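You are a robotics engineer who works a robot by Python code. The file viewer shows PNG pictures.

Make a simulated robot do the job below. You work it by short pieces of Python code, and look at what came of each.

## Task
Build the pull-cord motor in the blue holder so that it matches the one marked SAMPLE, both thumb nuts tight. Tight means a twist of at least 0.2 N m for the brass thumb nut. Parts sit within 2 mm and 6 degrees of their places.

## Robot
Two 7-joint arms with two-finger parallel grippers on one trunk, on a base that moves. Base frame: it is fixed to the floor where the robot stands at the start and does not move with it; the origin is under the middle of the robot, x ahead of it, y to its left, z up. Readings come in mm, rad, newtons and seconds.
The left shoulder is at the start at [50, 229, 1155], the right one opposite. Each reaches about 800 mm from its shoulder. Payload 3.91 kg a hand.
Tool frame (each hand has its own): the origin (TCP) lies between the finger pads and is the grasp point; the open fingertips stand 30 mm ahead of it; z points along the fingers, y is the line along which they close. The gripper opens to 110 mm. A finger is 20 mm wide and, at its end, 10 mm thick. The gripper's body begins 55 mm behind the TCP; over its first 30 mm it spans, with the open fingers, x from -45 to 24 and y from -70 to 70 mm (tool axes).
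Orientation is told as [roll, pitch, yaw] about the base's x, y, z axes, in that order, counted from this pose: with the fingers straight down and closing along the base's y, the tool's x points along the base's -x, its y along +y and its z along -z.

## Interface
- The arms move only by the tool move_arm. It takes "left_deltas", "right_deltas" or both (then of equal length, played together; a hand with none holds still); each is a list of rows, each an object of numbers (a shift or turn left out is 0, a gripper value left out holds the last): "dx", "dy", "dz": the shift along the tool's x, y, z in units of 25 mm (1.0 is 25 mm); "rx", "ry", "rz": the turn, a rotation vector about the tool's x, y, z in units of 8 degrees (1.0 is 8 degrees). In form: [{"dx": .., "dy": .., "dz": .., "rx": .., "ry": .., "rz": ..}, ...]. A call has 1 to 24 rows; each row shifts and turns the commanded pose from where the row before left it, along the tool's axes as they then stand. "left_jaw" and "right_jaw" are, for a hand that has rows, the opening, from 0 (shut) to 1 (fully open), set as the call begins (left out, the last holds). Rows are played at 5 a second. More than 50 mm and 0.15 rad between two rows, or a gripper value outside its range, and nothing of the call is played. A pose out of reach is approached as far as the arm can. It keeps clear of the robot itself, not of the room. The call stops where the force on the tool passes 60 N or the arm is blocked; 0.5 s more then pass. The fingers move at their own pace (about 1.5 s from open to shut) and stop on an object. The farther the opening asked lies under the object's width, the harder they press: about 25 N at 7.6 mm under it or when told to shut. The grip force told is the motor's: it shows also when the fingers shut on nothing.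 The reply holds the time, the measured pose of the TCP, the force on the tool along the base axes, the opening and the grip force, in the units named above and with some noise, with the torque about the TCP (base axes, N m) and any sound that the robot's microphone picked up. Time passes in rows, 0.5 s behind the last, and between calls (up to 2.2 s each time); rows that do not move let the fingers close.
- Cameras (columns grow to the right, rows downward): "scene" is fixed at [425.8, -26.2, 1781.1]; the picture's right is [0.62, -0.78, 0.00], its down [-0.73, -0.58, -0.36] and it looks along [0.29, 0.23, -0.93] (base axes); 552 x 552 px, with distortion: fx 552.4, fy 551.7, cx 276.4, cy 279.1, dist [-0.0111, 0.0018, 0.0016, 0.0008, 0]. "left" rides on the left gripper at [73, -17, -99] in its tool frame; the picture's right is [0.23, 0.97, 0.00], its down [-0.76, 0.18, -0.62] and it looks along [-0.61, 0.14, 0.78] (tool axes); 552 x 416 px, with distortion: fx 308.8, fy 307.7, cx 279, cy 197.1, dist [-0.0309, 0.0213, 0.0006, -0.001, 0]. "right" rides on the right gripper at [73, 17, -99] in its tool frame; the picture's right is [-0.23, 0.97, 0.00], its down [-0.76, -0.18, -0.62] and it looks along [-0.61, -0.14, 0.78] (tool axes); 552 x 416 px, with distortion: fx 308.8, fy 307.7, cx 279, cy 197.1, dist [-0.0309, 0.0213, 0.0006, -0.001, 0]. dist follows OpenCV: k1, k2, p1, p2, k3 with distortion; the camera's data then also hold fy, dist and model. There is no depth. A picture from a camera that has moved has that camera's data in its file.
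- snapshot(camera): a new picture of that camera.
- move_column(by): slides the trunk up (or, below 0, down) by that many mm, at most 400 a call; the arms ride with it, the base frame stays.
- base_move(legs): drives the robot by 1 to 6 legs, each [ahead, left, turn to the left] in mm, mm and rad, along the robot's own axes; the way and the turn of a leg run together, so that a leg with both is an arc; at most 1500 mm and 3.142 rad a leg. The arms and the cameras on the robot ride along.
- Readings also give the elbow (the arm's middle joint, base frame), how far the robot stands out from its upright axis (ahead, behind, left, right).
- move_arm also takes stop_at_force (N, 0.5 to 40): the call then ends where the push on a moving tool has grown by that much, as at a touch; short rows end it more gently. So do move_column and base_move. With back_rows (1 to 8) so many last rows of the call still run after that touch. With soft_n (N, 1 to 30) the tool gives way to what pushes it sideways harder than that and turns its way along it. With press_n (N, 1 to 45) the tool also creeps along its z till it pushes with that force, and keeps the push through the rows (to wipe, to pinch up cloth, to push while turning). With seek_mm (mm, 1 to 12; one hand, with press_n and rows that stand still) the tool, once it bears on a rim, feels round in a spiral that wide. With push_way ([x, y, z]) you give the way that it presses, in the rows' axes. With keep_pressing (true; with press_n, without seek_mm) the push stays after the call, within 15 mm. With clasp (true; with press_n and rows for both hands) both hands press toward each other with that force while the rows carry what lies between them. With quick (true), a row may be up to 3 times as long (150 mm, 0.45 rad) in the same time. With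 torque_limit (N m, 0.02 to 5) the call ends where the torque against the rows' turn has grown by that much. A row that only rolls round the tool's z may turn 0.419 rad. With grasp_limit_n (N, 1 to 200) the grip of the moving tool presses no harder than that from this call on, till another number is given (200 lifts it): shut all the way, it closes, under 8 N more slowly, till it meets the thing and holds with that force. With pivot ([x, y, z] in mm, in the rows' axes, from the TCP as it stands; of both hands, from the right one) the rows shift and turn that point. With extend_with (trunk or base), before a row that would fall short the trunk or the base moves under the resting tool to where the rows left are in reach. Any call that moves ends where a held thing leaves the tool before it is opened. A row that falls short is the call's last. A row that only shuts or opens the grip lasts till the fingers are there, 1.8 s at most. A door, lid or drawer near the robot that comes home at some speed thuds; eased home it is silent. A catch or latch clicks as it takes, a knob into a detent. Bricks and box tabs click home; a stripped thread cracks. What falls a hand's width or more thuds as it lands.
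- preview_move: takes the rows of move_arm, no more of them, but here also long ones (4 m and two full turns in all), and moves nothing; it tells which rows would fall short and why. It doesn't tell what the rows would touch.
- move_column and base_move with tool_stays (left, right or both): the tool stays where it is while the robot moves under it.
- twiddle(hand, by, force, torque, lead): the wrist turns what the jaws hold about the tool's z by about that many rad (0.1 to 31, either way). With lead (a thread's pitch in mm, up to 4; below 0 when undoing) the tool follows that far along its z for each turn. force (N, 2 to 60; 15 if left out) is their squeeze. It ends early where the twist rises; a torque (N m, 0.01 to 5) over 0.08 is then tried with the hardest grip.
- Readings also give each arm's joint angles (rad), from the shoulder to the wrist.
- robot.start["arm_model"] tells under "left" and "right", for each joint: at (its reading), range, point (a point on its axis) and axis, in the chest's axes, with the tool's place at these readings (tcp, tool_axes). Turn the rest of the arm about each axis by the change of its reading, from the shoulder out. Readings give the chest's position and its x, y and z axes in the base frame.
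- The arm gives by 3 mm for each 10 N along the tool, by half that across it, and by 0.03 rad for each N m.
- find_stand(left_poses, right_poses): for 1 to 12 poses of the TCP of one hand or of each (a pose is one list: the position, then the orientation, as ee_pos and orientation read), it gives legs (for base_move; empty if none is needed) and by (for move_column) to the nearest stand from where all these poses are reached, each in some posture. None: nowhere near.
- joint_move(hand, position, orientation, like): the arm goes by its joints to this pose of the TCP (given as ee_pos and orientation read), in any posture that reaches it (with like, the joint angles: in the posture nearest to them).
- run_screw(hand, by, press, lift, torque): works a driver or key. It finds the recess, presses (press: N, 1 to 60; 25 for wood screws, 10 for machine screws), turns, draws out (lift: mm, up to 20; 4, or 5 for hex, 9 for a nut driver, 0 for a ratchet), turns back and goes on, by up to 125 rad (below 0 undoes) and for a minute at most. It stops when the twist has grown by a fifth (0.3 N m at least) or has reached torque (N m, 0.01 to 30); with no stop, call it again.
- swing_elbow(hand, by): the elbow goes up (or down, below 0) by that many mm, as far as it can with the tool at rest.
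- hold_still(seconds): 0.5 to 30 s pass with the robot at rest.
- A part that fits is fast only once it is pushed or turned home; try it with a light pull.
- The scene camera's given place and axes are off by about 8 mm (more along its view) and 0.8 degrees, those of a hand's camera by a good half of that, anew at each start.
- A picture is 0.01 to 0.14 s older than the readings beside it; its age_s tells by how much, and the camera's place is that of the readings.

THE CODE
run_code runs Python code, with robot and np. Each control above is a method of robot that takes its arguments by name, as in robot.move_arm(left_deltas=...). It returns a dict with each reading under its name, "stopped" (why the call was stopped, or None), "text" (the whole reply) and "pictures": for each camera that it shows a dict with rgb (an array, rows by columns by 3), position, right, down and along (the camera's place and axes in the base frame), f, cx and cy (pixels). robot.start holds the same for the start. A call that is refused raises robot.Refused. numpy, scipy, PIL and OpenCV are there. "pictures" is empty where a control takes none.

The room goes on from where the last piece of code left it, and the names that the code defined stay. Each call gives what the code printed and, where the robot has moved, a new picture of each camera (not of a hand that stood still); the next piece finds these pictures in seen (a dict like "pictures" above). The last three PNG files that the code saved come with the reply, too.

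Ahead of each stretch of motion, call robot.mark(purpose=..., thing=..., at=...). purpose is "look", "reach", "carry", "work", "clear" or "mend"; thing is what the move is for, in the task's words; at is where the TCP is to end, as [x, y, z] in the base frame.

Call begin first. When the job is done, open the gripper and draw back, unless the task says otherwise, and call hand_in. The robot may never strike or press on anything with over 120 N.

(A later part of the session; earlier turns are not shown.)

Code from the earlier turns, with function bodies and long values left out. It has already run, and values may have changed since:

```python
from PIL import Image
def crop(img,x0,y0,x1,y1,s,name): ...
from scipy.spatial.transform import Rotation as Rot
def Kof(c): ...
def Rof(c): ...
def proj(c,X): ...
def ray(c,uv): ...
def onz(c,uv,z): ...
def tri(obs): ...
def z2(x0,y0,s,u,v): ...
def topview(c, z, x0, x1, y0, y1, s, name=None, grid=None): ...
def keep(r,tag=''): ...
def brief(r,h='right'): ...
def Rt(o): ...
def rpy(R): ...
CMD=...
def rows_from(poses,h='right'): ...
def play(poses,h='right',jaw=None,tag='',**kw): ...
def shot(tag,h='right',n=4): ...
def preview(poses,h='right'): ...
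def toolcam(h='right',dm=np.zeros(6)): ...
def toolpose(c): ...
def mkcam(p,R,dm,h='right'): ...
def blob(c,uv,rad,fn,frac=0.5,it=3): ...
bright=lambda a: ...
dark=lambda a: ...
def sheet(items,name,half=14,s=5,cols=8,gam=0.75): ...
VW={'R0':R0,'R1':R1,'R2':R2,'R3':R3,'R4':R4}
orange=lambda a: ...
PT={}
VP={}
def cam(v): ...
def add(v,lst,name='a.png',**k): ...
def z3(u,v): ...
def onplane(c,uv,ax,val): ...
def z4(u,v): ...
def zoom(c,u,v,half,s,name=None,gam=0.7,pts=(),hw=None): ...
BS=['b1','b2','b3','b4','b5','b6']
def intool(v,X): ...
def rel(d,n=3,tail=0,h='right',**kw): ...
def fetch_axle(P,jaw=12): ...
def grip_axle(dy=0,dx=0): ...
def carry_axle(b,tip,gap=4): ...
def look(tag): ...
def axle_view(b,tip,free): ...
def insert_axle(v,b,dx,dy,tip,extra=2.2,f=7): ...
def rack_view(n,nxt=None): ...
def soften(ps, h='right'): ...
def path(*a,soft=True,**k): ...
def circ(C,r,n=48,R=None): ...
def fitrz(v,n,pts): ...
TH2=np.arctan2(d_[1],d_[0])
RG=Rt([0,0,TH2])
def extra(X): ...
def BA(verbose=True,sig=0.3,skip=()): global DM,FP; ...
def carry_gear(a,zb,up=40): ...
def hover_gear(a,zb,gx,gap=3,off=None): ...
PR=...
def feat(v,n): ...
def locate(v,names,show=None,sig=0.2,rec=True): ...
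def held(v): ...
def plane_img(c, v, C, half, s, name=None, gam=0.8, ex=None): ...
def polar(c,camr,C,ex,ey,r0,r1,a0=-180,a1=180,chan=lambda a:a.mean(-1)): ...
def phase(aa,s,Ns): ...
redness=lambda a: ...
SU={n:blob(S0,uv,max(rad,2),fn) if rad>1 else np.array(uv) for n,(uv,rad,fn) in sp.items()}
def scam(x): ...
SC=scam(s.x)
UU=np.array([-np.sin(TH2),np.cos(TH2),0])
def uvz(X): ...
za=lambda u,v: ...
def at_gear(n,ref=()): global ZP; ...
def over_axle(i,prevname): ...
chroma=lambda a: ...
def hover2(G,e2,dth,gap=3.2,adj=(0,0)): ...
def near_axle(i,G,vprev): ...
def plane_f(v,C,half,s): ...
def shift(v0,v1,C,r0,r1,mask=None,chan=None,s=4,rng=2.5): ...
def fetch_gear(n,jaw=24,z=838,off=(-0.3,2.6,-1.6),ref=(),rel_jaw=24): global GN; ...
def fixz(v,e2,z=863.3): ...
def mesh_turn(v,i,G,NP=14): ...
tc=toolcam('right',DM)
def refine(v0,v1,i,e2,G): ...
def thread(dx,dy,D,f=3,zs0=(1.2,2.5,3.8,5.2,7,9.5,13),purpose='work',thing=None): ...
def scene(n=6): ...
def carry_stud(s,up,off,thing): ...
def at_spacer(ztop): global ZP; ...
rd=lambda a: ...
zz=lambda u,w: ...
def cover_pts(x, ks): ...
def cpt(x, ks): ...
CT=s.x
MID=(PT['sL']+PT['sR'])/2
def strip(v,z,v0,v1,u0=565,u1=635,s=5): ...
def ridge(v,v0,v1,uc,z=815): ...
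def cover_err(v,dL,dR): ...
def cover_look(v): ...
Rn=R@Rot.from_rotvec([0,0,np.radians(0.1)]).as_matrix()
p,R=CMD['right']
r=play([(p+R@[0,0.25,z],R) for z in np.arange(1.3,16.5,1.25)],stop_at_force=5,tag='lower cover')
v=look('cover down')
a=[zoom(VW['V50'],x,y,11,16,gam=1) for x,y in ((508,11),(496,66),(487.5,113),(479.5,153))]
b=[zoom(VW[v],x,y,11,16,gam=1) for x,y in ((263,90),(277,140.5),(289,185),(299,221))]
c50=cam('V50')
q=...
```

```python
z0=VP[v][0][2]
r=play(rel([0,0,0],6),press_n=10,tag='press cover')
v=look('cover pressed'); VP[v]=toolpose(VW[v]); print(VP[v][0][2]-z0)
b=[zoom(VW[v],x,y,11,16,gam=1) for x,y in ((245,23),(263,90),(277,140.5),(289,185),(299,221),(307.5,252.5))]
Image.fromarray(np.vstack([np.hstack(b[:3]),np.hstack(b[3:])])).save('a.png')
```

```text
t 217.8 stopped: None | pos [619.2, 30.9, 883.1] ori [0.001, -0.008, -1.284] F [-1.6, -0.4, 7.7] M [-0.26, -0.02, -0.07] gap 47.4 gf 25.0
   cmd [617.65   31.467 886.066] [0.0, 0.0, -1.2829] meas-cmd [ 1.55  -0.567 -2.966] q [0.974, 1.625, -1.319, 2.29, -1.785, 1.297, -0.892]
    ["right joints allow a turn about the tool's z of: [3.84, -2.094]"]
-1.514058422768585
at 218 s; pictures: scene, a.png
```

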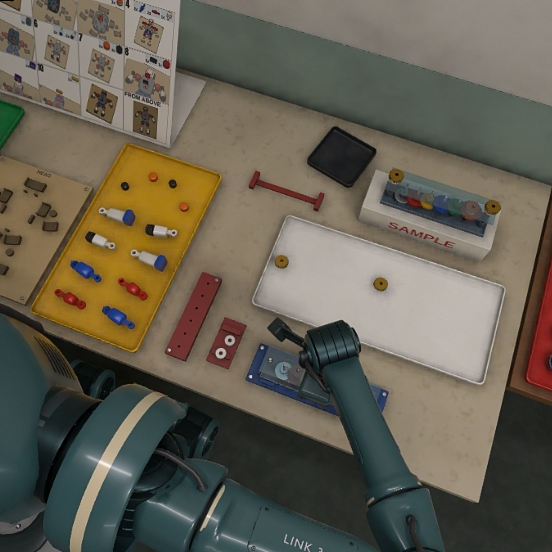

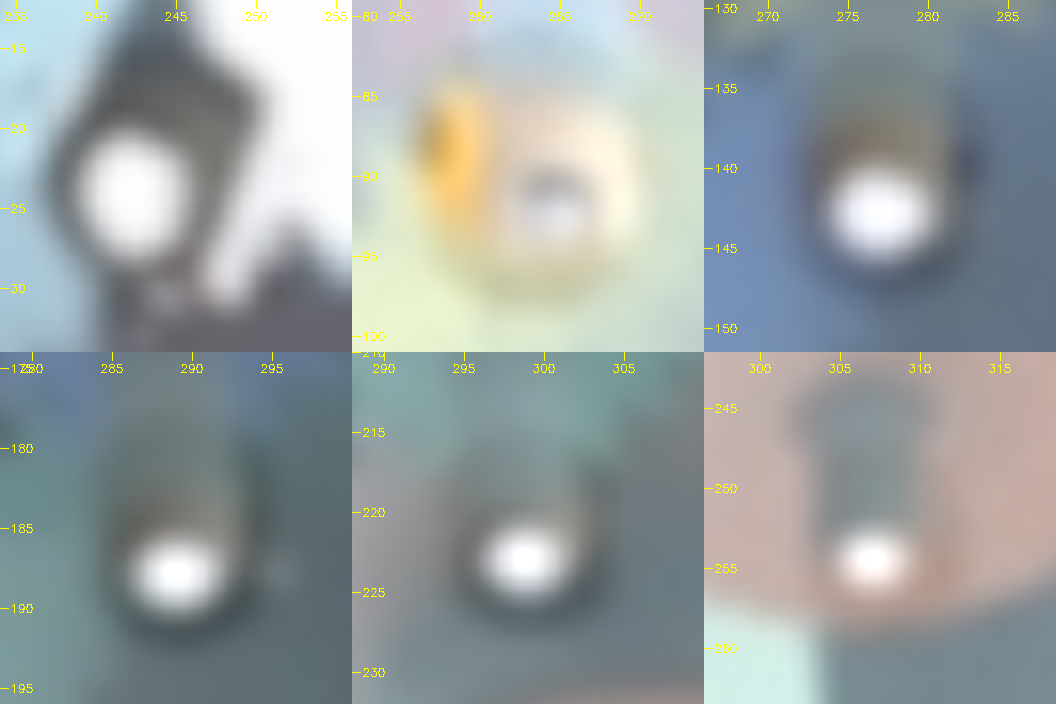

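```python
CMD['right'][0][2]=881.7
p,R=CMD['right']
robot.mark(purpose='clear',thing='cover',at=[float(p[0]),float(p[1]),925])
play([(p,R)],jaw=60,tag='release')
tg=np.r_[PT['w1'][:2],885]
robot.mark(purpose='reach',thing='washer',at=[float(tg[0]),float(tg[1]),839])
ps=path([[p[0],p[1],935],[tg[0],tg[1],930],tg],RG,blend=28,vmax=36); preview(ps)
r=play(ps,tag='to w1')
v=look('over w1'); uv=locate(v,['w1','w2','hNL','hFL']); print(intool(v,PT['w1']))
zoom(VW[v],300,135,50,8,'b.png',hw=70,gam=0.9);
```

```text
t 218.8 stopped: None | pos [619.2, 31.3, 883.3] ori [0.001, -0.008, -1.284] F [0.1, 0.6, 0.0] M [0.05, -0.02, 0.02] gap 60.2 gf 0.1
   cmd [617.65   31.467 881.7  ] [0.0, 0.0, -1.2829] meas-cmd [ 1.55  -0.167  1.6  ] q [0.974, 1.627, -1.318, 2.29, -1.785, 1.297, -0.894]
    ["right joints allow a turn about the tool's z of: [3.84, -2.094]"]
every row is in reach
t 221.5 stopped: None | pos [558.3, 203.1, 883.8] ori [0.001, -0.001, -1.276] F [0.3, -0.3, 0.5] M [0.0, -0.01, 0.02] gap 60.2 gf 0.1
   cmd [557.006 202.55  885.   ] [0.0, 0.0, -1.2764] meas-cmd [ 1.294  0.55  -1.2  ] q [1.007, 1.012, -1.344, 2.457, -1.953, 1.634, -0.201]
    ["right joints allow a turn about the tool's z of: [3.316, -2.793]"]
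V92 pose [558.324 203.327 883.114] [   -0.286    -1.005 -1275.109] d [ 0.231 -0.715 -0.379] act-cmd [ 1.318  0.777 -1.886] res {'w1': 0.26, 'w2': 0.07, 'hNL': 8.12, 'hFL': 0.66}
[-0.289 -1.467 69.333]
at 221 s; pictures: scene, right, b.png
```

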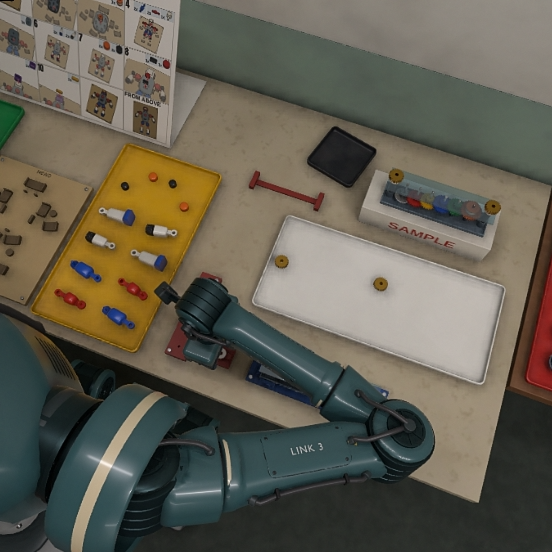

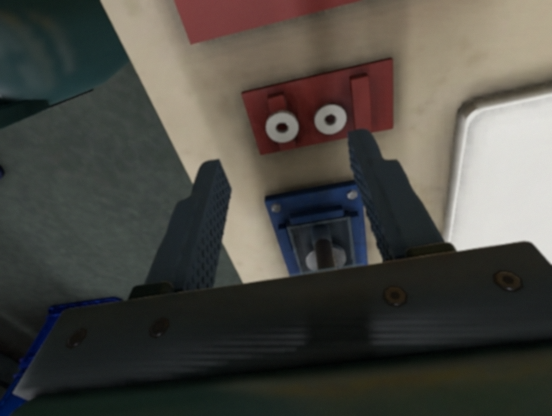

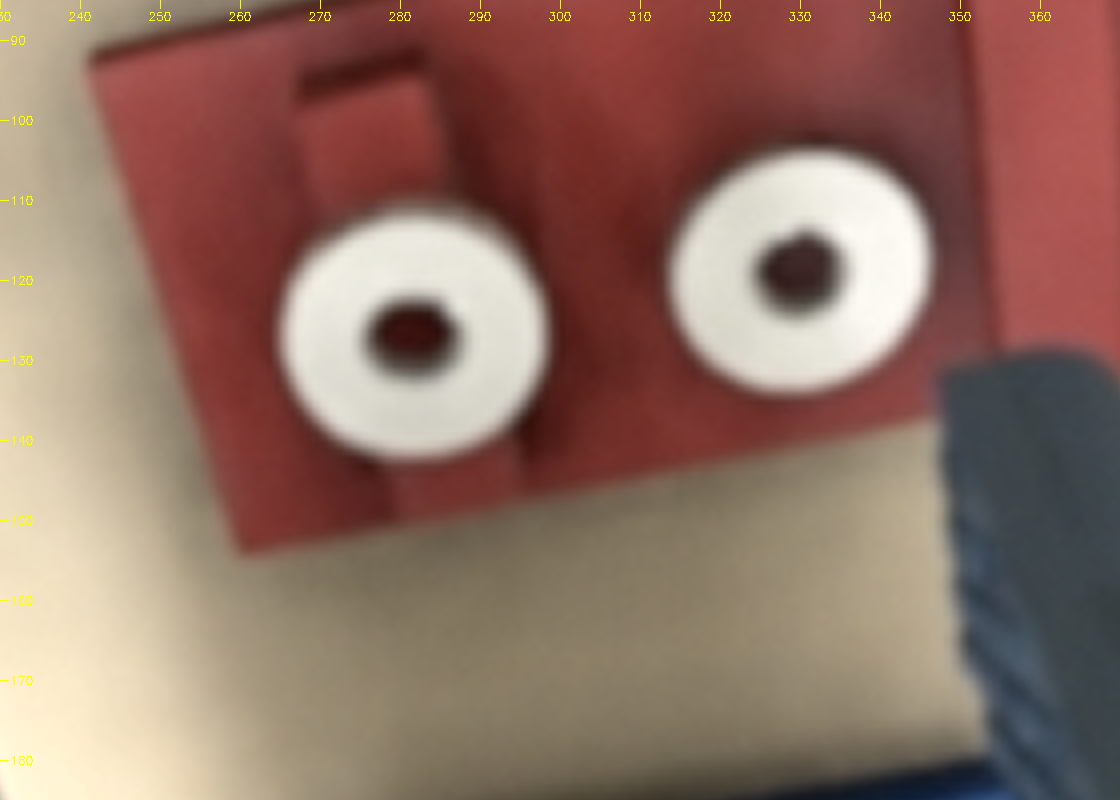

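```python
p,R=CMD['right']; tg=p+R@[-0.3,-1.2,883.1-840.0]
r=play(path([tg+[0,0,18],tg],vmax=16),jaw=28,tag='down w1')
v=look('at w1'); PR['w1']=4.6; uv=locate(v,['w1','w2']); print(intool(v,PT['w1']))
zoom(VW[v],290,160,45,10,'b.png',hw=55,gam=0.9);
```

```text
t 222.9 stopped: None | pos [556.9, 202.7, 841.1] ori [0.001, -0.001, -1.274] F [0.2, 0.0, 0.5] M [-0.04, 0.0, -0.01] gap 28.2 gf 0.1
   cmd [555.945 201.915 841.9  ] [0.0, 0.0, -1.2764] meas-cmd [ 0.955  0.785 -0.8  ] q [0.915, 1.004, -1.415, 2.396, -2.101, 1.552, -0.23]
    ["right joints allow a turn about the tool's z of: [3.491, -2.967]"]
V93 pose [557.228 209.916 849.733] [    0.053    -1.714 -1274.248] d [-0.184  6.853  9.266] act-cmd [1.283 8.001 7.833] res {'w1': 1.82, 'w2': 15.7}
[-6.918 -2.367 35.963]
at 223 s; pictures: scene, right, b.png
```

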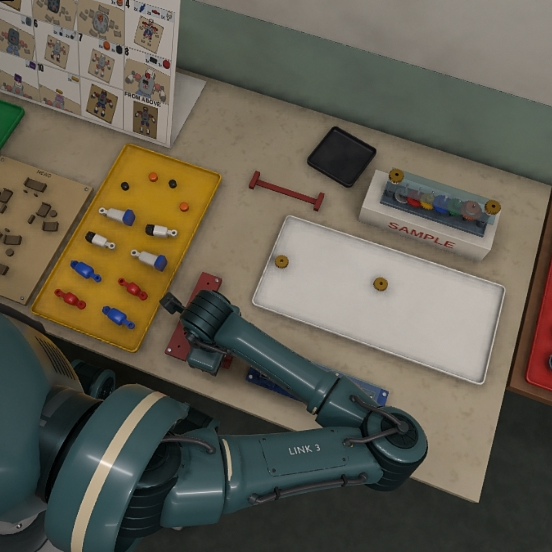

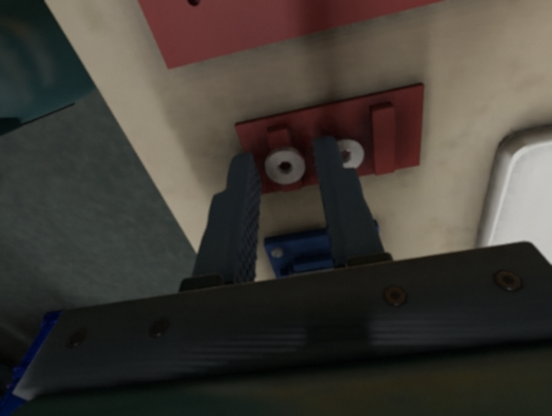

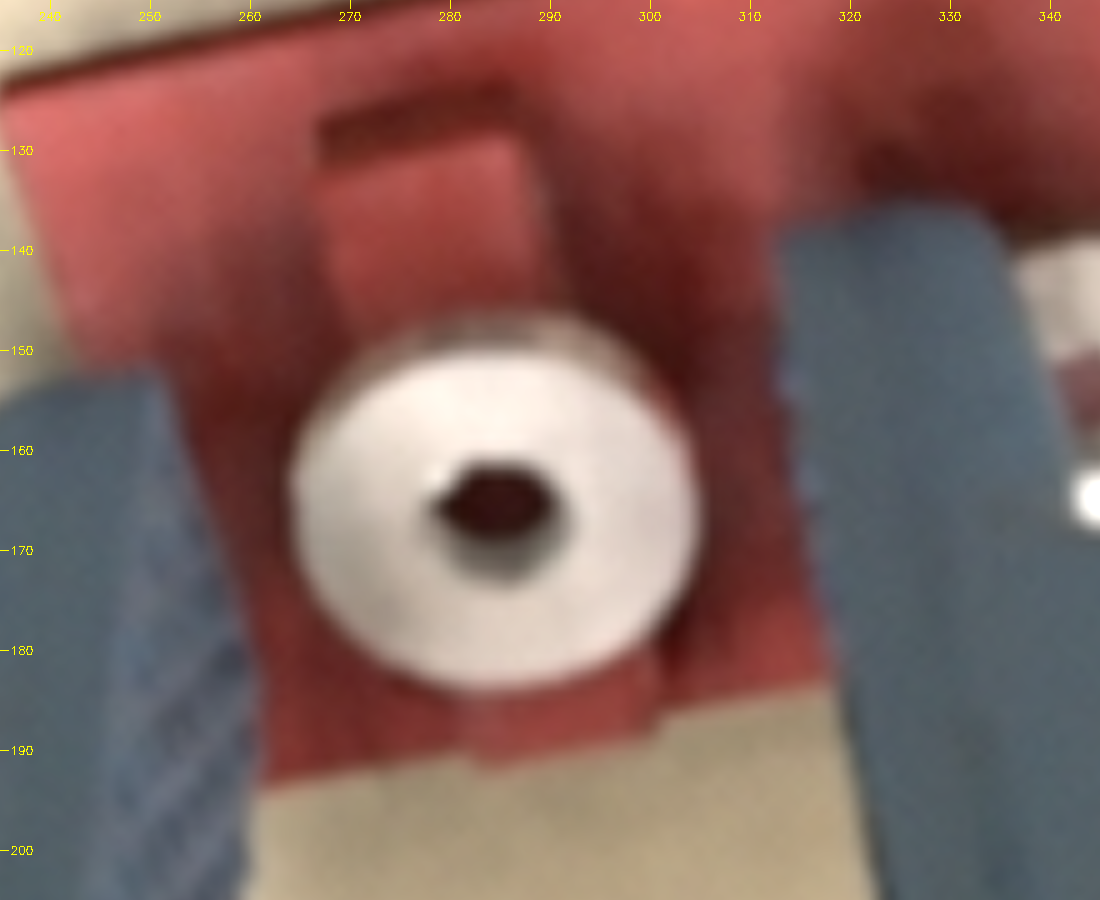

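```python
VP[v]=toolpose(VW[v]); ZP=VP[v][0][2]; print(ZP,onplane(tc,(284.6,167.2),2,ZP-815.3))
r=play(rel([0,0,0],1),jaw=0,tag='grip w1'); GN='washer'
ZB=ZP-811.5
p,R=CMD['right']; tg=np.r_[PT['sR'][:2],871.2+ZB+28]-np.array([1.0,0.6,-1.0])
robot.mark(purpose='carry',thing='washer',at=[float(PT['sR'][0]),float(PT['sR'][1]),894])
r=play(path([[p[0],p[1],tg[2]+10],[tg[0],tg[1],tg[2]+10],tg],RG,blend=40,vmax=36),tag='carry w1')
v=look('w1 over sR'); VP[v]=toolpose(VW[v]); e=intool(v,PT['sR']); print(e)
zoom(VW[v],284,150,45,10,'b.png',gam=0.9,pts=[tuple(p) for p in proj(tc,circ([0,0,ZB-3.8],9.8,24))]+[(*proj(tc,e)[0],(255,0,255))]);
```

```text
840.4677155040388 [ 0.226 -0.259 25.168]
t 223.5 stopped: None | pos [556.9, 202.6, 841.1] ori [0.001, -0.001, -1.276] F [-0.6, 0.0, -0.2] M [0.02, 0.0, -0.03] gap 17.7 gf 25.1
   cmd [555.945 201.915 841.9  ] [0.0, 0.0, -1.2764] meas-cmd [ 0.955  0.685 -0.8  ] q [0.915, 1.004, -1.415, 2.396, -2.101, 1.552, -0.23]
    ["right joints allow a turn about the tool's z of: [3.491, -2.967]"]
t 226.8 stopped: None | pos [642.5, -51.2, 928.0] ori [0.002, 0.0, -1.276] F [0.3, 0.7, -1.0] M [0.01, 0.0, -0.02] gap 17.7 gf 24.5
   cmd [642.018 -52.419 929.168] [0.0, 0.0, -1.2764] meas-cmd [ 0.482  1.219 -1.168] q [1.019, 1.808, -1.239, 2.121, -1.573, 1.33, -1.265]
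    ["right joints allow a turn about the tool's z of: [4.189, -1.745]"]
[-0.819  0.338 56.362]
at 227 s; pictures: scene, right, b.png
```

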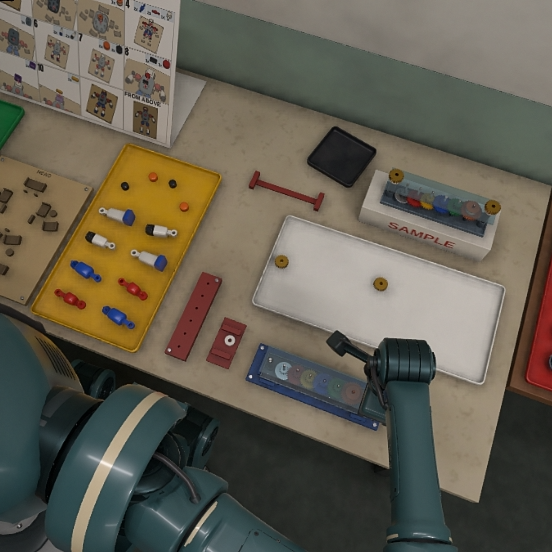

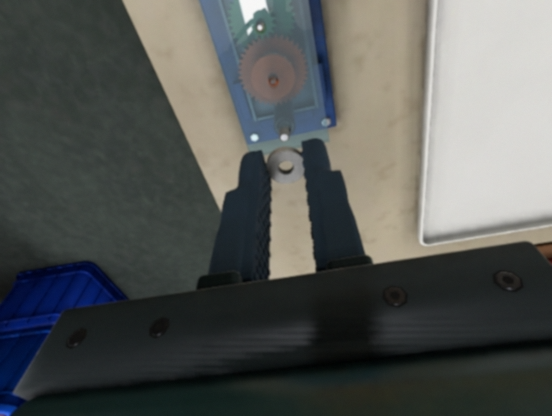

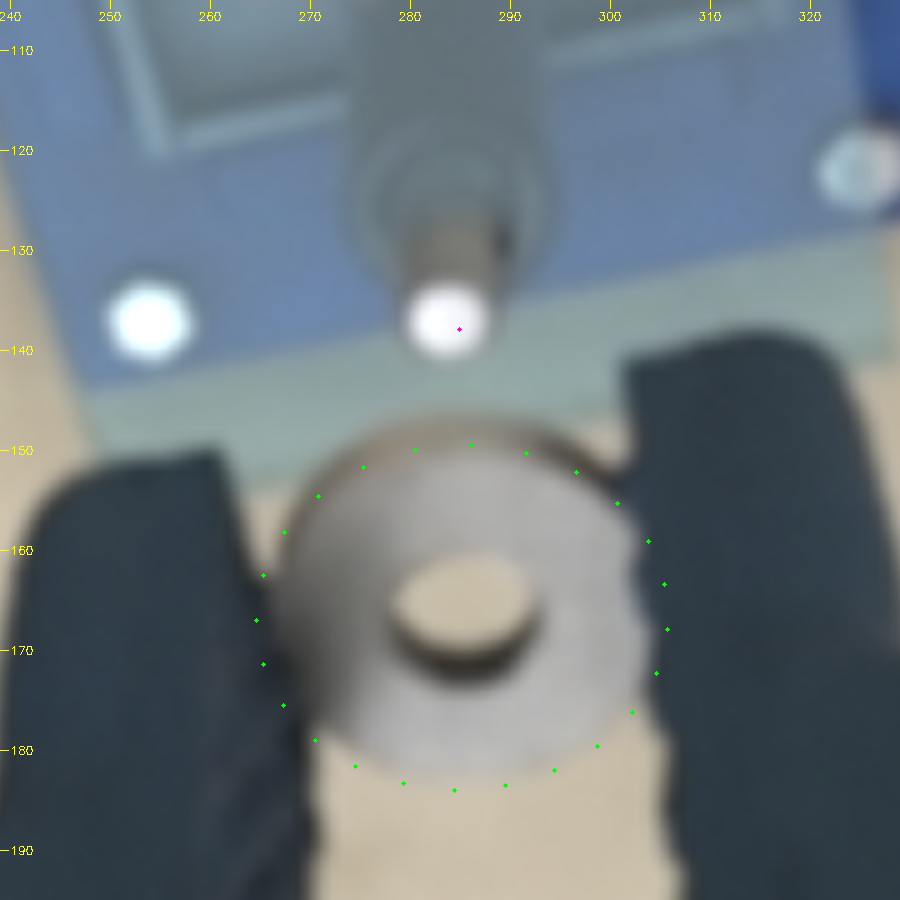

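```python
r,v=thread(-0.6,-0.5,VP[v][0][2]-893.7,f=4,zs0=(4,9,14,19,22.5),thing='washer')
```

```text
t 229.7 stopped: stopped in row 11 (right hand): the force on the tool changed by as much as was asked; the commanded pose now lies on the row's line, as far along as the tool got | pos [643.1, -52.4, 895.2] ori [0.002, 0.0, -1.276] F [-0.1, -0.5, 0.5] M [0.0, -0.02, 0.0] gap 17.7 gf 25.1
   cmd [641.713 -53.139 895.385] [0.0, 0.0, -1.2764] meas-cmd [ 1.387  0.739 -0.185] q [0.969, 1.778, -1.297, 2.1, -1.63, 1.236, -1.251]
    ["right joints allow a turn about the tool's z of: [4.189, -1.745]", "stopped in row 11 (right hand): the force on the tool changed by as much as was asked; the commanded pose now lies on the row's line, as far along as the tool got"]
bottom z 866.3554684276892 [643.083 -51.43  895.323]
at 230 s; pictures: scene, right, b.png
```

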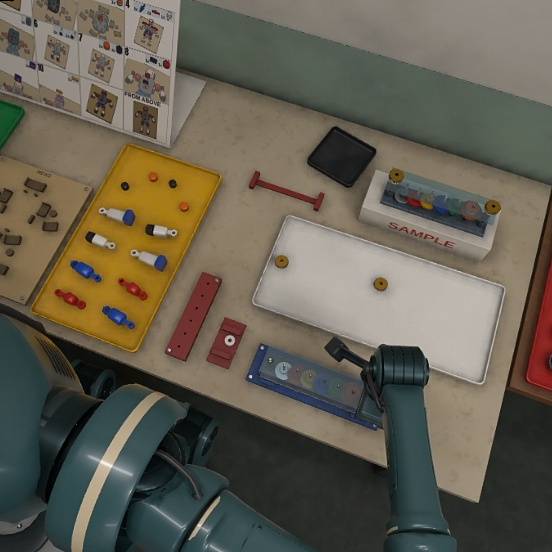

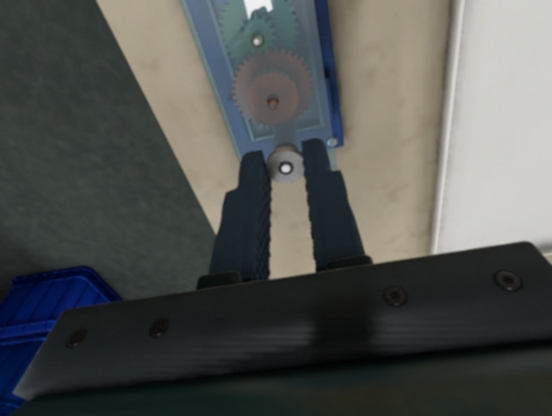

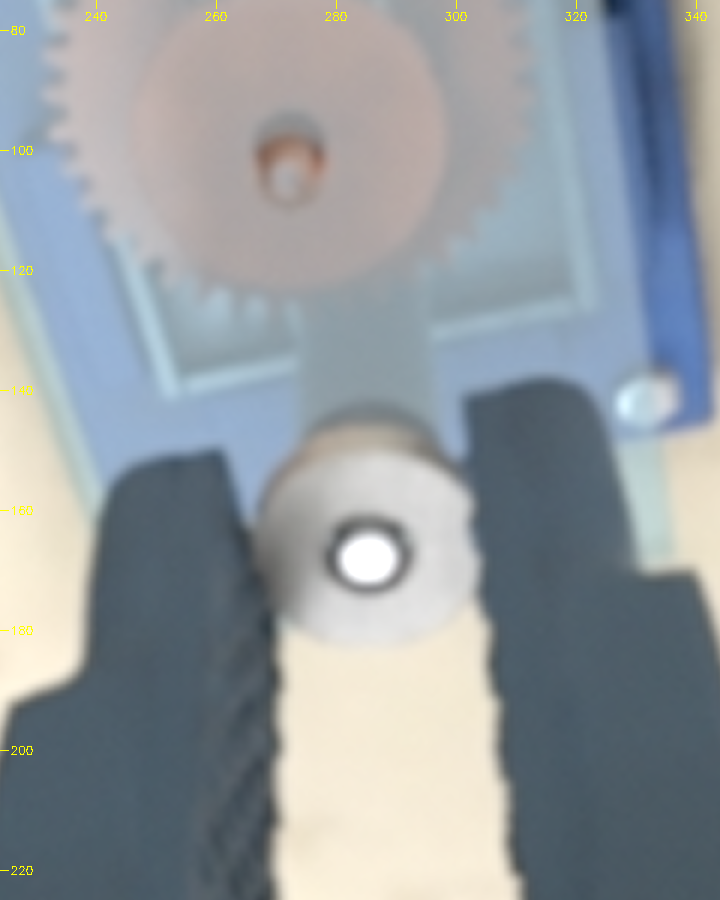

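```python
p,R=CMD['right']
robot.mark(purpose='clear',thing='washer',at=[float(p[0]),float(p[1]),925])
play([(p,R)],jaw=28,tag='release')
RT=Rt([0,0,TH2+np.pi/2])
tg=np.r_[(PT['w2']-1.0*UU)[:2],872]-np.array([0.8,0.7,-1.0])
robot.mark(purpose='reach',thing='washer',at=[float(tg[0]),float(tg[1]),835.5])
ps=path([[p[0],p[1],940],[tg[0],tg[1],935],tg],RT,blend=30,vmax=36,rot_span=(0.12,0.93),wmax=0.145); print(len(ps)); preview(ps)
r=play(ps,tag='to w2')
v=look('over w2'); VP[v]=toolpose(VW[v]); e=intool(v,PT['w2']); q=blob(VW[v],proj(tc,e)[0],8,dark); e2=onplane(tc,q,2,e[2]); print(e,e2)
zoom(VW[v],284,135,50,8,'b.png',hw=60,gam=0.9,pts=[tuple(q)]);
```

```text
t 230.2 stopped: None | pos [643.1, -52.4, 895.3] ori [0.002, 0.0, -1.276] F [0.6, 0.0, 0.2] M [-0.02, 0.03, 0.02] gap 27.5 gf 0.0
   cmd [641.713 -53.139 896.323] [0.0, 0.0, -1.2764] meas-cmd [ 1.387  0.739 -1.023] q [0.969, 1.78, -1.297, 2.1, -1.63, 1.236, -1.251]
    ["right joints allow a turn about the tool's z of: [4.189, -1.745]"]
18
every row is in reach
t 234.1 stopped: None | pos [584.9, 206.8, 873.3] ori [-0.002, 0.002, 0.297] F [-0.4, 0.3, -0.5] M [0.0, -0.05, -0.03] gap 27.5 gf 0.1
   cmd [584.502 205.426 873.   ] [0.0, 0.0, 0.2944] meas-cmd [0.398 1.374 0.3  ] q [0.995, 1.0, -1.321, 2.36, -1.955, 1.614, -1.857]
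    ["right joints allow a turn about the tool's z of: [5.061, -1.222]"]
[-1.318  0.035 66.12 ] [-1.133 -0.11  66.12 ]
at 234 s; pictures: scene, right, b.png
```

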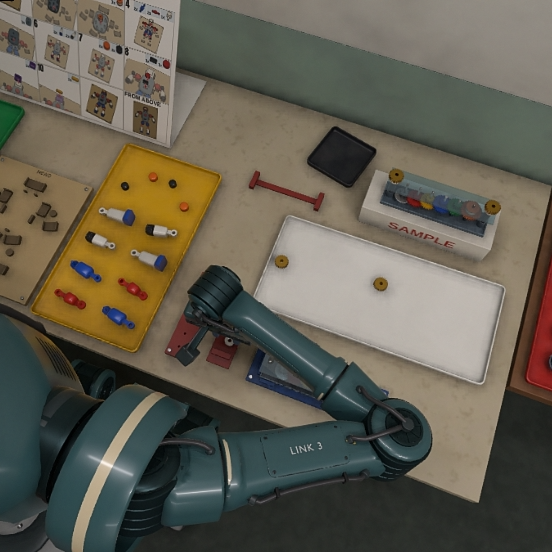

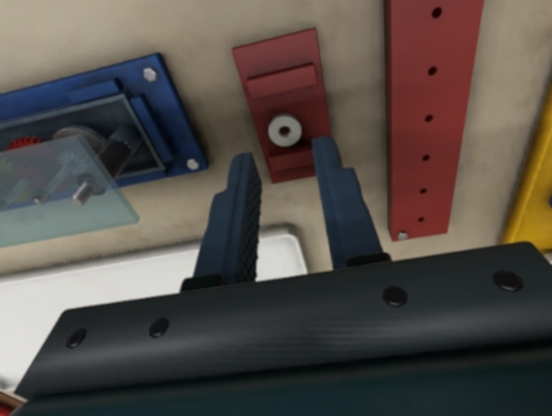

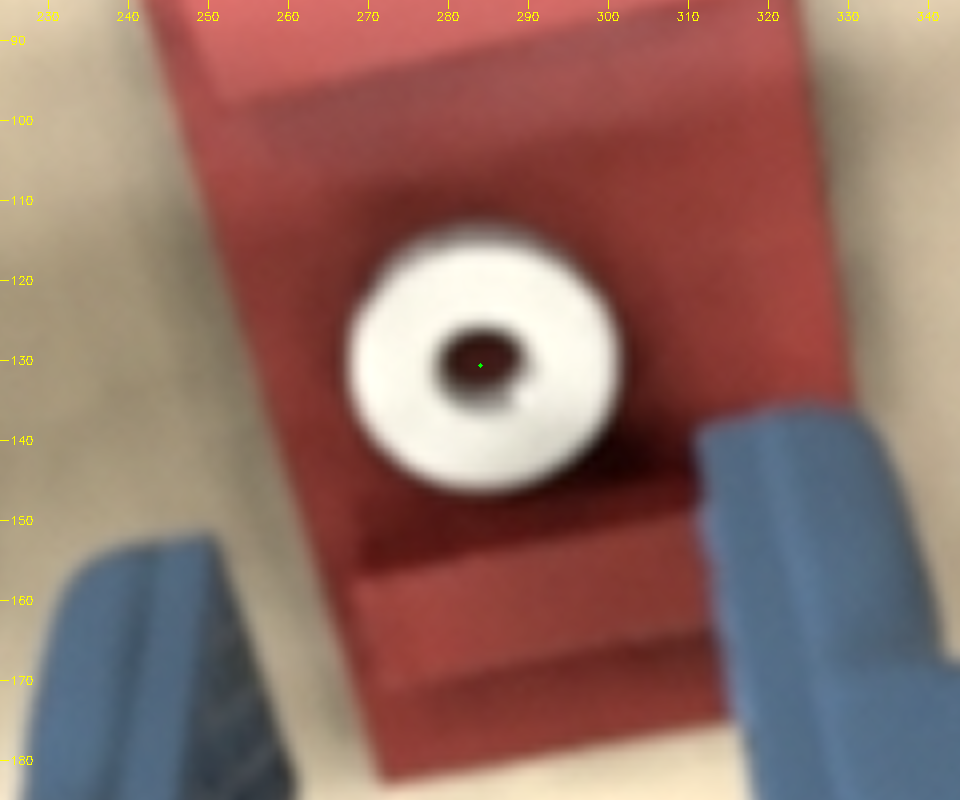

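```python
p,R=CMD['right']; D=VP[v][0][2]-834.9
r=play([(p+R@[0,0,z],R) for z in list(np.arange(4,D-6,5))+[D-5,D-3,D-1.5,D-0.5,D]],stop_at_force=3,tag='down w2')
v=look('at w2'); VP[v]=toolpose(VW[v]); ZP=VP[v][0][2]; print(ZP,intool(v,PT['w2']))
if r['stopped']: CMD['right'][0][2]=ZP+0.8
zoom(VW[v],284,160,45,10,'b.png',hw=50,gam=0.9);
```

```text
t 236.6 stopped: None | pos [586.5, 205.4, 834.1] ori [-0.001, 0.0, 0.297] F [-0.8, 0.5, -0.6] M [-0.03, 0.02, 0.01] gap 27.5 gf 0.1
   cmd [584.502 205.426 835.001] [0.0, 0.0, 0.2944] meas-cmd [ 1.998 -0.026 -0.901] q [0.922, 0.986, -1.379, 2.302, -2.068, 1.539, -1.883]
    ["right joints allow a turn about the tool's z of: [5.236, -1.222]"]
834.211363881406 [-0.015  0.641 27.432]
at 237 s; pictures: scene, right, b.png
```

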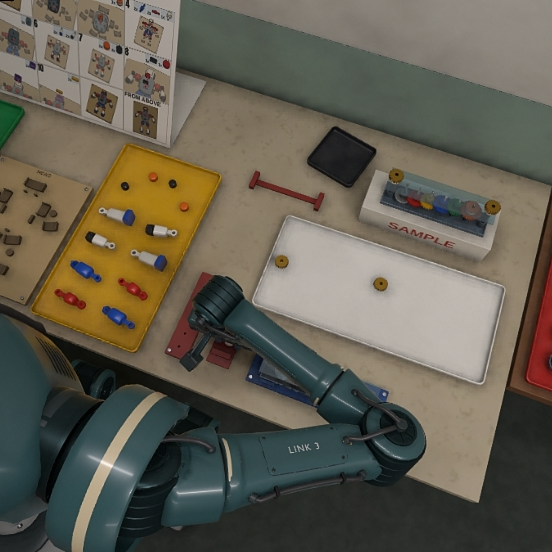

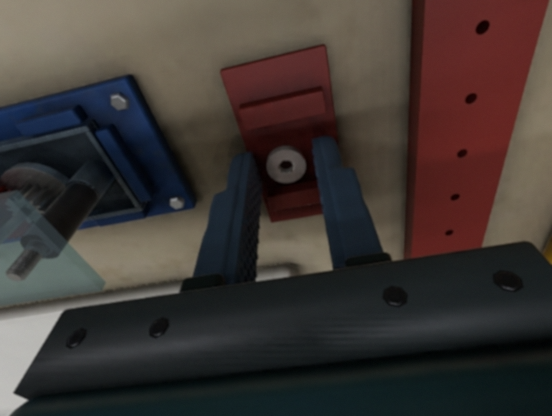

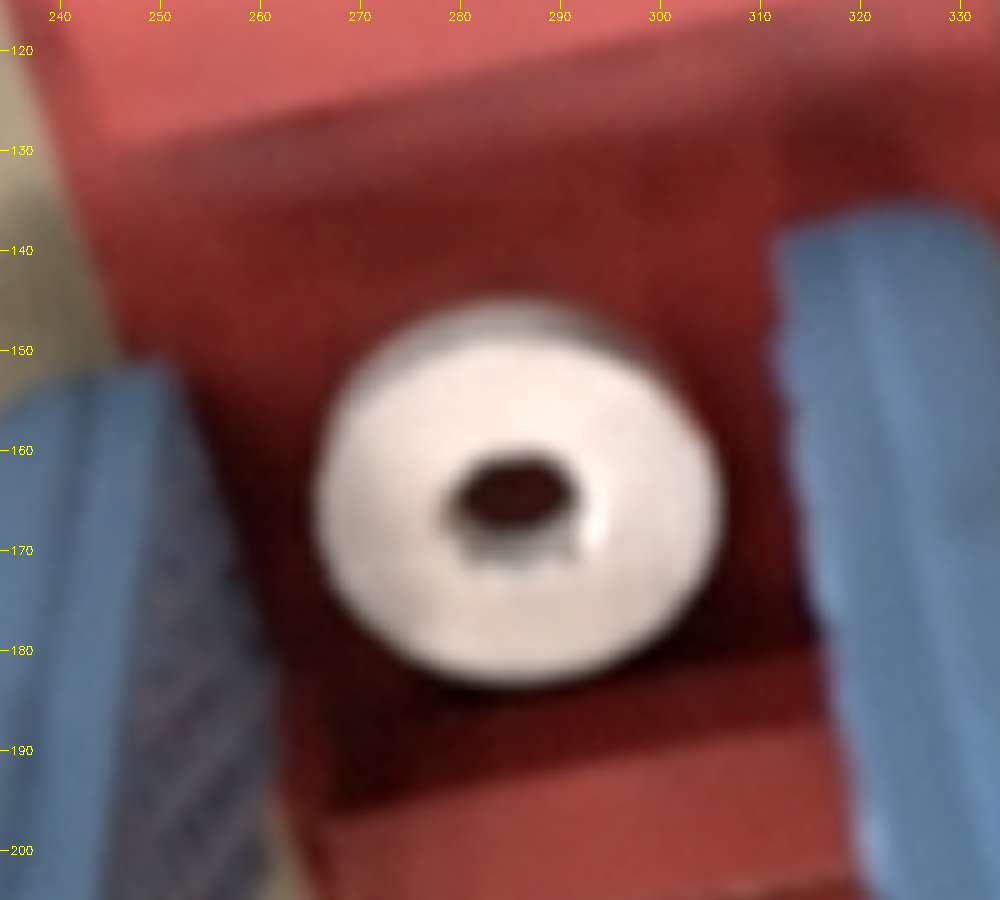

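```python
r=play(rel([0,0.3,0],1),jaw=0,tag='grip w2')
ZB=29.6
p,R=CMD['right']; tg=np.r_[PT['sL'][:2],871.2+ZB+28]-np.array([1.2,0.6,-1.0])
robot.mark(purpose='carry',thing='washer',at=[float(PT['sL'][0]),float(PT['sL'][1]),895])
ps=path([[p[0],p[1],tg[2]+8],[tg[0],tg[1],tg[2]+8],tg],blend=35,vmax=30); preview(ps)
r=play(ps,tag='carry w2')
v=look('w2 over sL'); VP[v]=toolpose(VW[v]); e=intool(v,PT['sL']); print(e)
zoom(VW[v],284,150,45,10,'b.png',gam=0.9,pts=[tuple(p) for p in proj(tc,circ([0,0,ZB-3.8],9.8,24))]+[(*proj(tc,e)[0],(255,0,255))]);
```

```text
t 237.4 stopped: None | pos [585.9, 206.0, 835.3] ori [-0.001, 0.0, 0.297] F [-0.7, 0.6, -0.2] M [0.04, -0.02, 0.0] gap 17.2 gf 25.4
   cmd [584.415 205.714 835.001] [0.0, 0.0, 0.2944] meas-cmd [1.485 0.286 0.299] q [0.925, 0.984, -1.375, 2.3, -2.063, 1.543, -1.883]
    ["right joints allow a turn about the tool's z of: [5.236, -1.222]"]
every row is in reach
t 239.7 stopped: None | pos [592.2, 116.5, 930.0] ori [-0.001, 0.0, 0.297] F [0.0, -0.6, 0.2] M [-0.01, 0.0, -0.01] gap 17.2 gf 24.7
   cmd [590.916 116.58  929.8  ] [0.0, 0.0, 0.2944] meas-cmd [ 1.284 -0.08   0.2  ] q [1.037, 1.393, -1.159, 2.456, -1.717, 1.567, -2.128]
    ["right joints allow a turn about the tool's z of: [5.061, -0.873]"]
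[ 0.465  0.032 58.545]
at 240 s; pictures: scene, right, b.png
```

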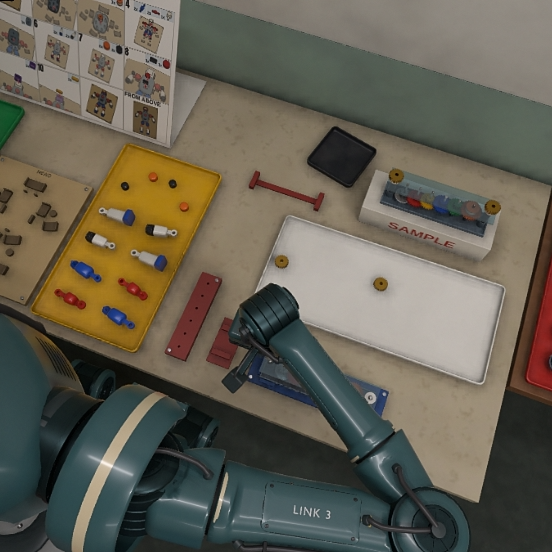

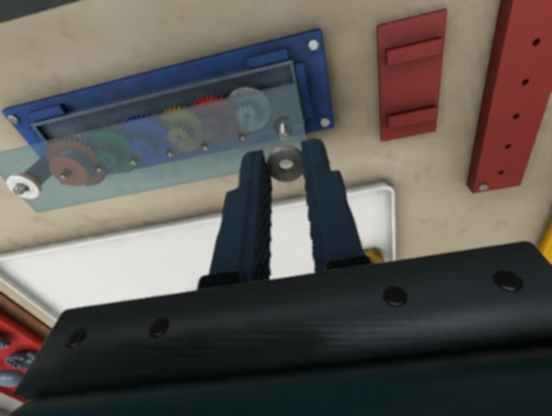

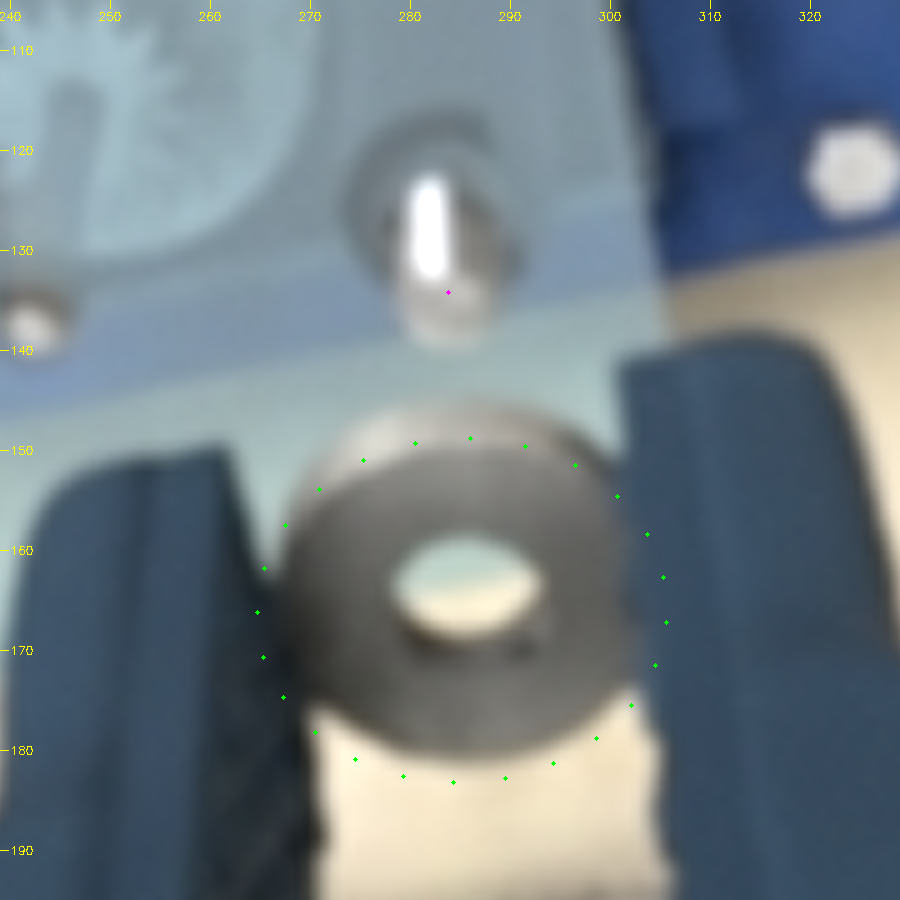

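```python
locate(v,['hNL','hFL','rackfar']); e=intool(v,PT['sL']); e2=onplane(tc,(283.4,135.7),2,e[2]); G=onplane(tc,(285.7,163.8),2,28.0); print(e,e2,G)
d=np.clip(e2-G,-1.3,1.3)
r,v=thread(d[0],d[1],VP[v][0][2]-894.0,f=4,zs0=(4,9,14,19,23),thing='washer')
```

```text
V98 pose [592.833 117.832 926.493] [ -1.305  -0.543 297.737] d [ 0.329  0.532 -3.399] act-cmd [ 1.917  1.252 -3.307] res {'hNL': 0.18, 'hFL': 0.34, 'rackfar': 7.05}
[ 0.907 -0.341 55.147] [ 1.367 -0.097 55.147] [ 0.201  0.335 28.   ]
t 242.2 stopped: None | pos [589.9, 116.1, 896.8] ori [-0.001, 0.0, 0.297] F [0.5, 0.0, -0.1] M [0.02, 0.02, -0.01] gap 17.2 gf 25.2
   cmd [589.925 115.829 897.307] [0.0, 0.0, 0.2944] meas-cmd [-0.025  0.271 -0.507] q [0.956, 1.384, -1.216, 2.435, -1.831, 1.492, -2.129]
    ["right joints allow a turn about the tool's z of: [5.061, -0.873]"]
bottom z 867.1207099708843 [590.327 116.44  896.721]
at 242 s; pictures: scene, right, b.png
```

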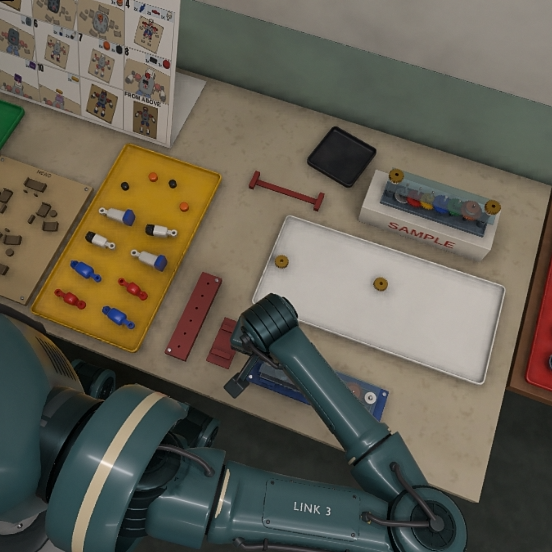

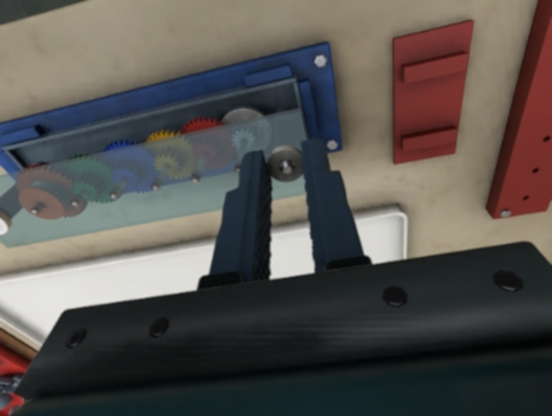

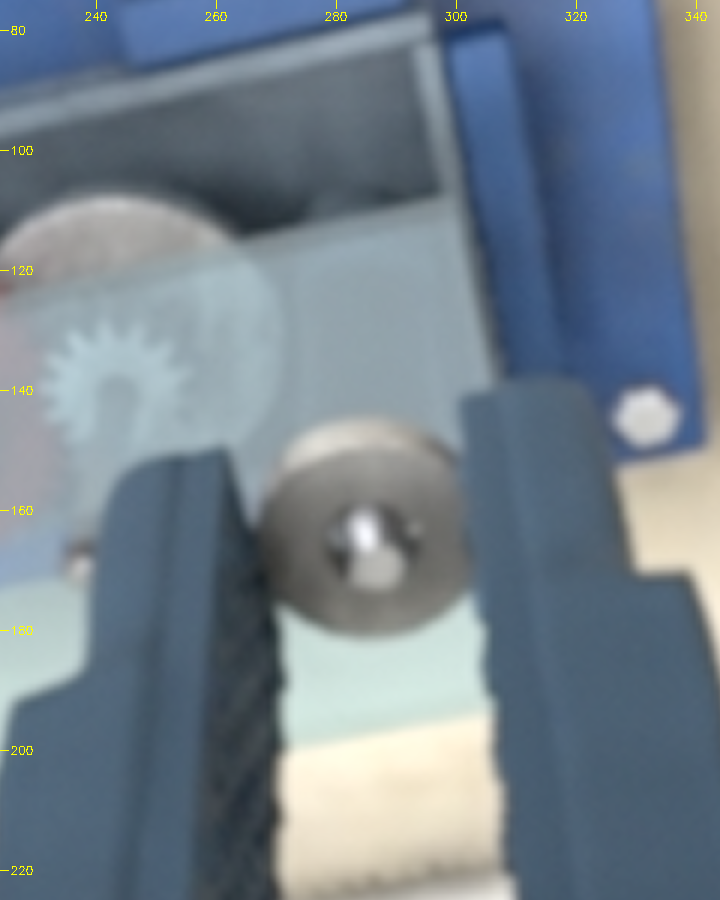

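```python
r=play(rel([-1.0,0.2,2.2],2),tag='seat washer')
p,R=CMD['right']
robot.mark(purpose='clear',thing='washer',at=[float(p[0]),float(p[1]),925])
play([(p,R)],jaw=30,tag='release')
S4=scene()
for n in ('nut1','nut2'):
    q=blob(S4,SU[n],2,dark); print(n,onz(SC,q,PT[n][2])-onz(SC,SU[n],PT[n][2]))
tg=np.r_[PT['nut1'][:2],880]-np.array([0.8,0.7,-0.8])
robot.mark(purpose='reach',thing='thumb nut',at=[float(tg[0]),float(tg[1]),836])
ps=path([[p[0],p[1],935],[tg[0],tg[1],925],tg],RG,blend=28,vmax=36,rot_span=(0.1,0.95),wmax=0.148); print(len(ps)); preview(ps)
r=play(ps,jaw=38,tag='to nut1')
v=look('over nut1'); VP[v]=toolpose(VW[v]); e=intool(v,PT['nut1']); q=blob(VW[v],proj(tc,e)[0],7,dark); e2=onplane(tc,q,2,e[2]); print(e,e2)
zoom(VW[v],284,135,50,8,'b.png',hw=60,gam=0.9,pts=[tuple(q)]);
```

```text
t 242.9 stopped: None | pos [592.4, 116.9, 894.5] ori [-0.001, 0.002, 0.297] F [-1.1, 0.8, 0.3] M [-0.01, -0.01, -0.02] gap 17.2 gf 25.3
   cmd [590.824 116.31  895.107] [0.0, 0.0, 0.2944] meas-cmd [ 1.576  0.59  -0.607] q [0.953, 1.382, -1.218, 2.428, -1.836, 1.487, -2.135]
    ["right joints allow a turn about the tool's z of: [5.061, -0.873]"]
t 243.5 stopped: None | pos [592.4, 116.9, 894.6] ori [-0.001, 0.002, 0.297] F [0.0, 0.1, 0.2] M [-0.02, -0.02, 0.01] gap 29.9 gf 0.0
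   cmd [590.824 116.31  895.107] [0.0, 0.0, 0.2944] meas-cmd [ 1.576  0.59  -0.507] q [0.953, 1.382, -1.218, 2.428, -1.836, 1.489, -2.133]
    ["right joints allow a turn about the tool's z of: [5.061, -0.873]"]
nut1 [-0.014 -0.111  0.   ]
nut2 [0.001 0.01  0.   ]
17
every row is in reach
t 247.1 stopped: None | pos [765.0, 225.6, 881.2] ori [0.006, 0.005, -1.271] F [0.6, 0.5, 0.0] M [0.01, 0.02, 0.0] gap 38.2 gf 0.0
   cmd [764.915 224.876 880.8  ] [0.0, 0.0, -1.2764] meas-cmd [0.085 0.724 0.4  ] q [1.084, 0.766, -1.168, 1.674, -1.909, 1.646, -0.778]
    ["right joints allow a turn about the tool's z of: [4.014, -2.269]"]
[-1.276 -0.031 65.304] [-0.638 -0.304 65.304]
at 247 s; pictures: scene, right, b.png
```

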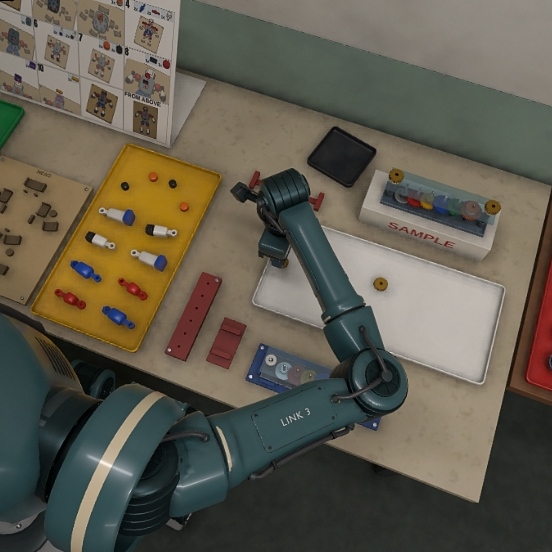

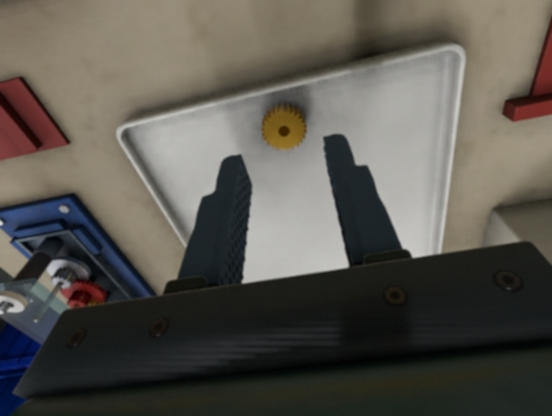

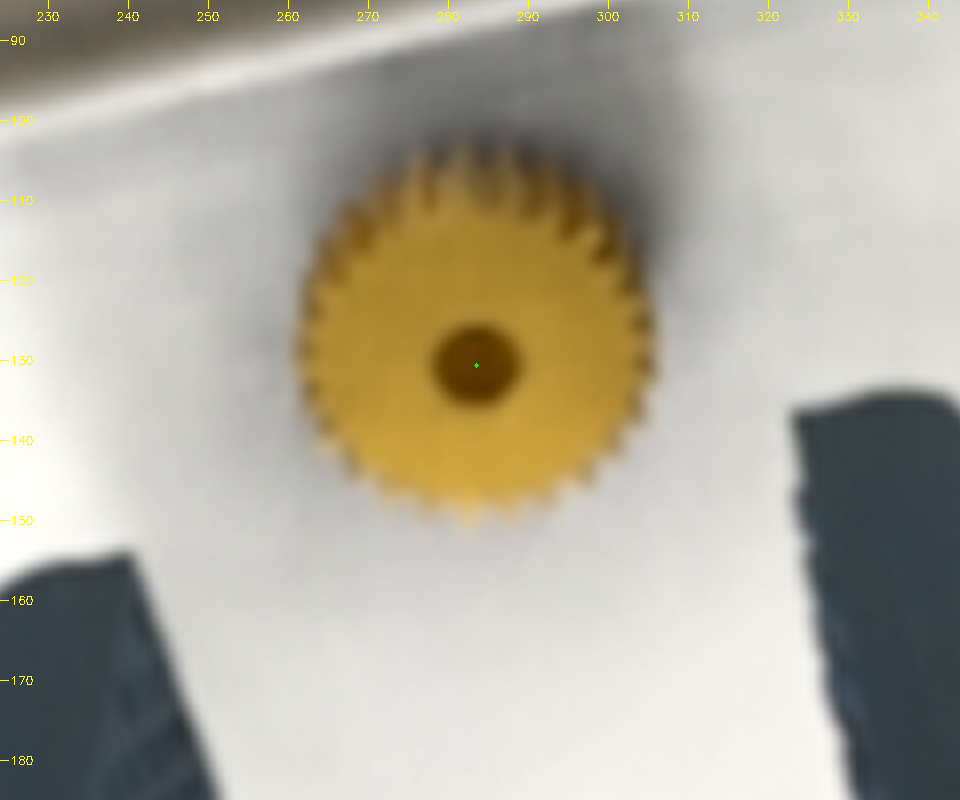

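```python
p,R=CMD['right']; tg=p+R@[-0.4,-0.2,VP[v][0][2]-836.3]
r=play(path([tg+[0,0,18],tg],vmax=16),jaw=36,tag='down nut1')
def at_nut():
    global ZP
    v=look('at nut'); VP[v]=toolpose(VW[v]); ZP=VP[v][0][2]; zt=ZP-815.7
    q=blob(VW[v],proj(tc,[0,0,zt])[0],10,dark,it=5); g=onplane(tc,q,2,zt); print('ZP',ZP,'nut in tool',g)
    zoom(VW[v],284,165,45,10,'b.png',hw=50,gam=0.9,pts=[tuple(q)]+[(*k,(255,0,255)) for k in proj(tc,circ(g,13,24))])
    return v,g
v,G=at_nut()
```

```text
t 248.6 stopped: None | pos [765.0, 224.5, 836.2] ori [0.006, 0.004, -1.271] F [0.0, 0.1, 0.5] M [0.02, 0.02, -0.03] gap 36.1 gf 0.1
   cmd [764.84  224.435 835.884] [0.0, 0.0, -1.2764] meas-cmd [0.16  0.065 0.316] q [1.018, 0.75, -1.204, 1.623, -1.967, 1.553, -0.801]
    ["right joints allow a turn about the tool's z of: [4.189, -2.269]"]
ZP 836.1794123030841 nut in tool [-0.325  0.289 20.479]
at 249 s; pictures: scene, right, b.png
```

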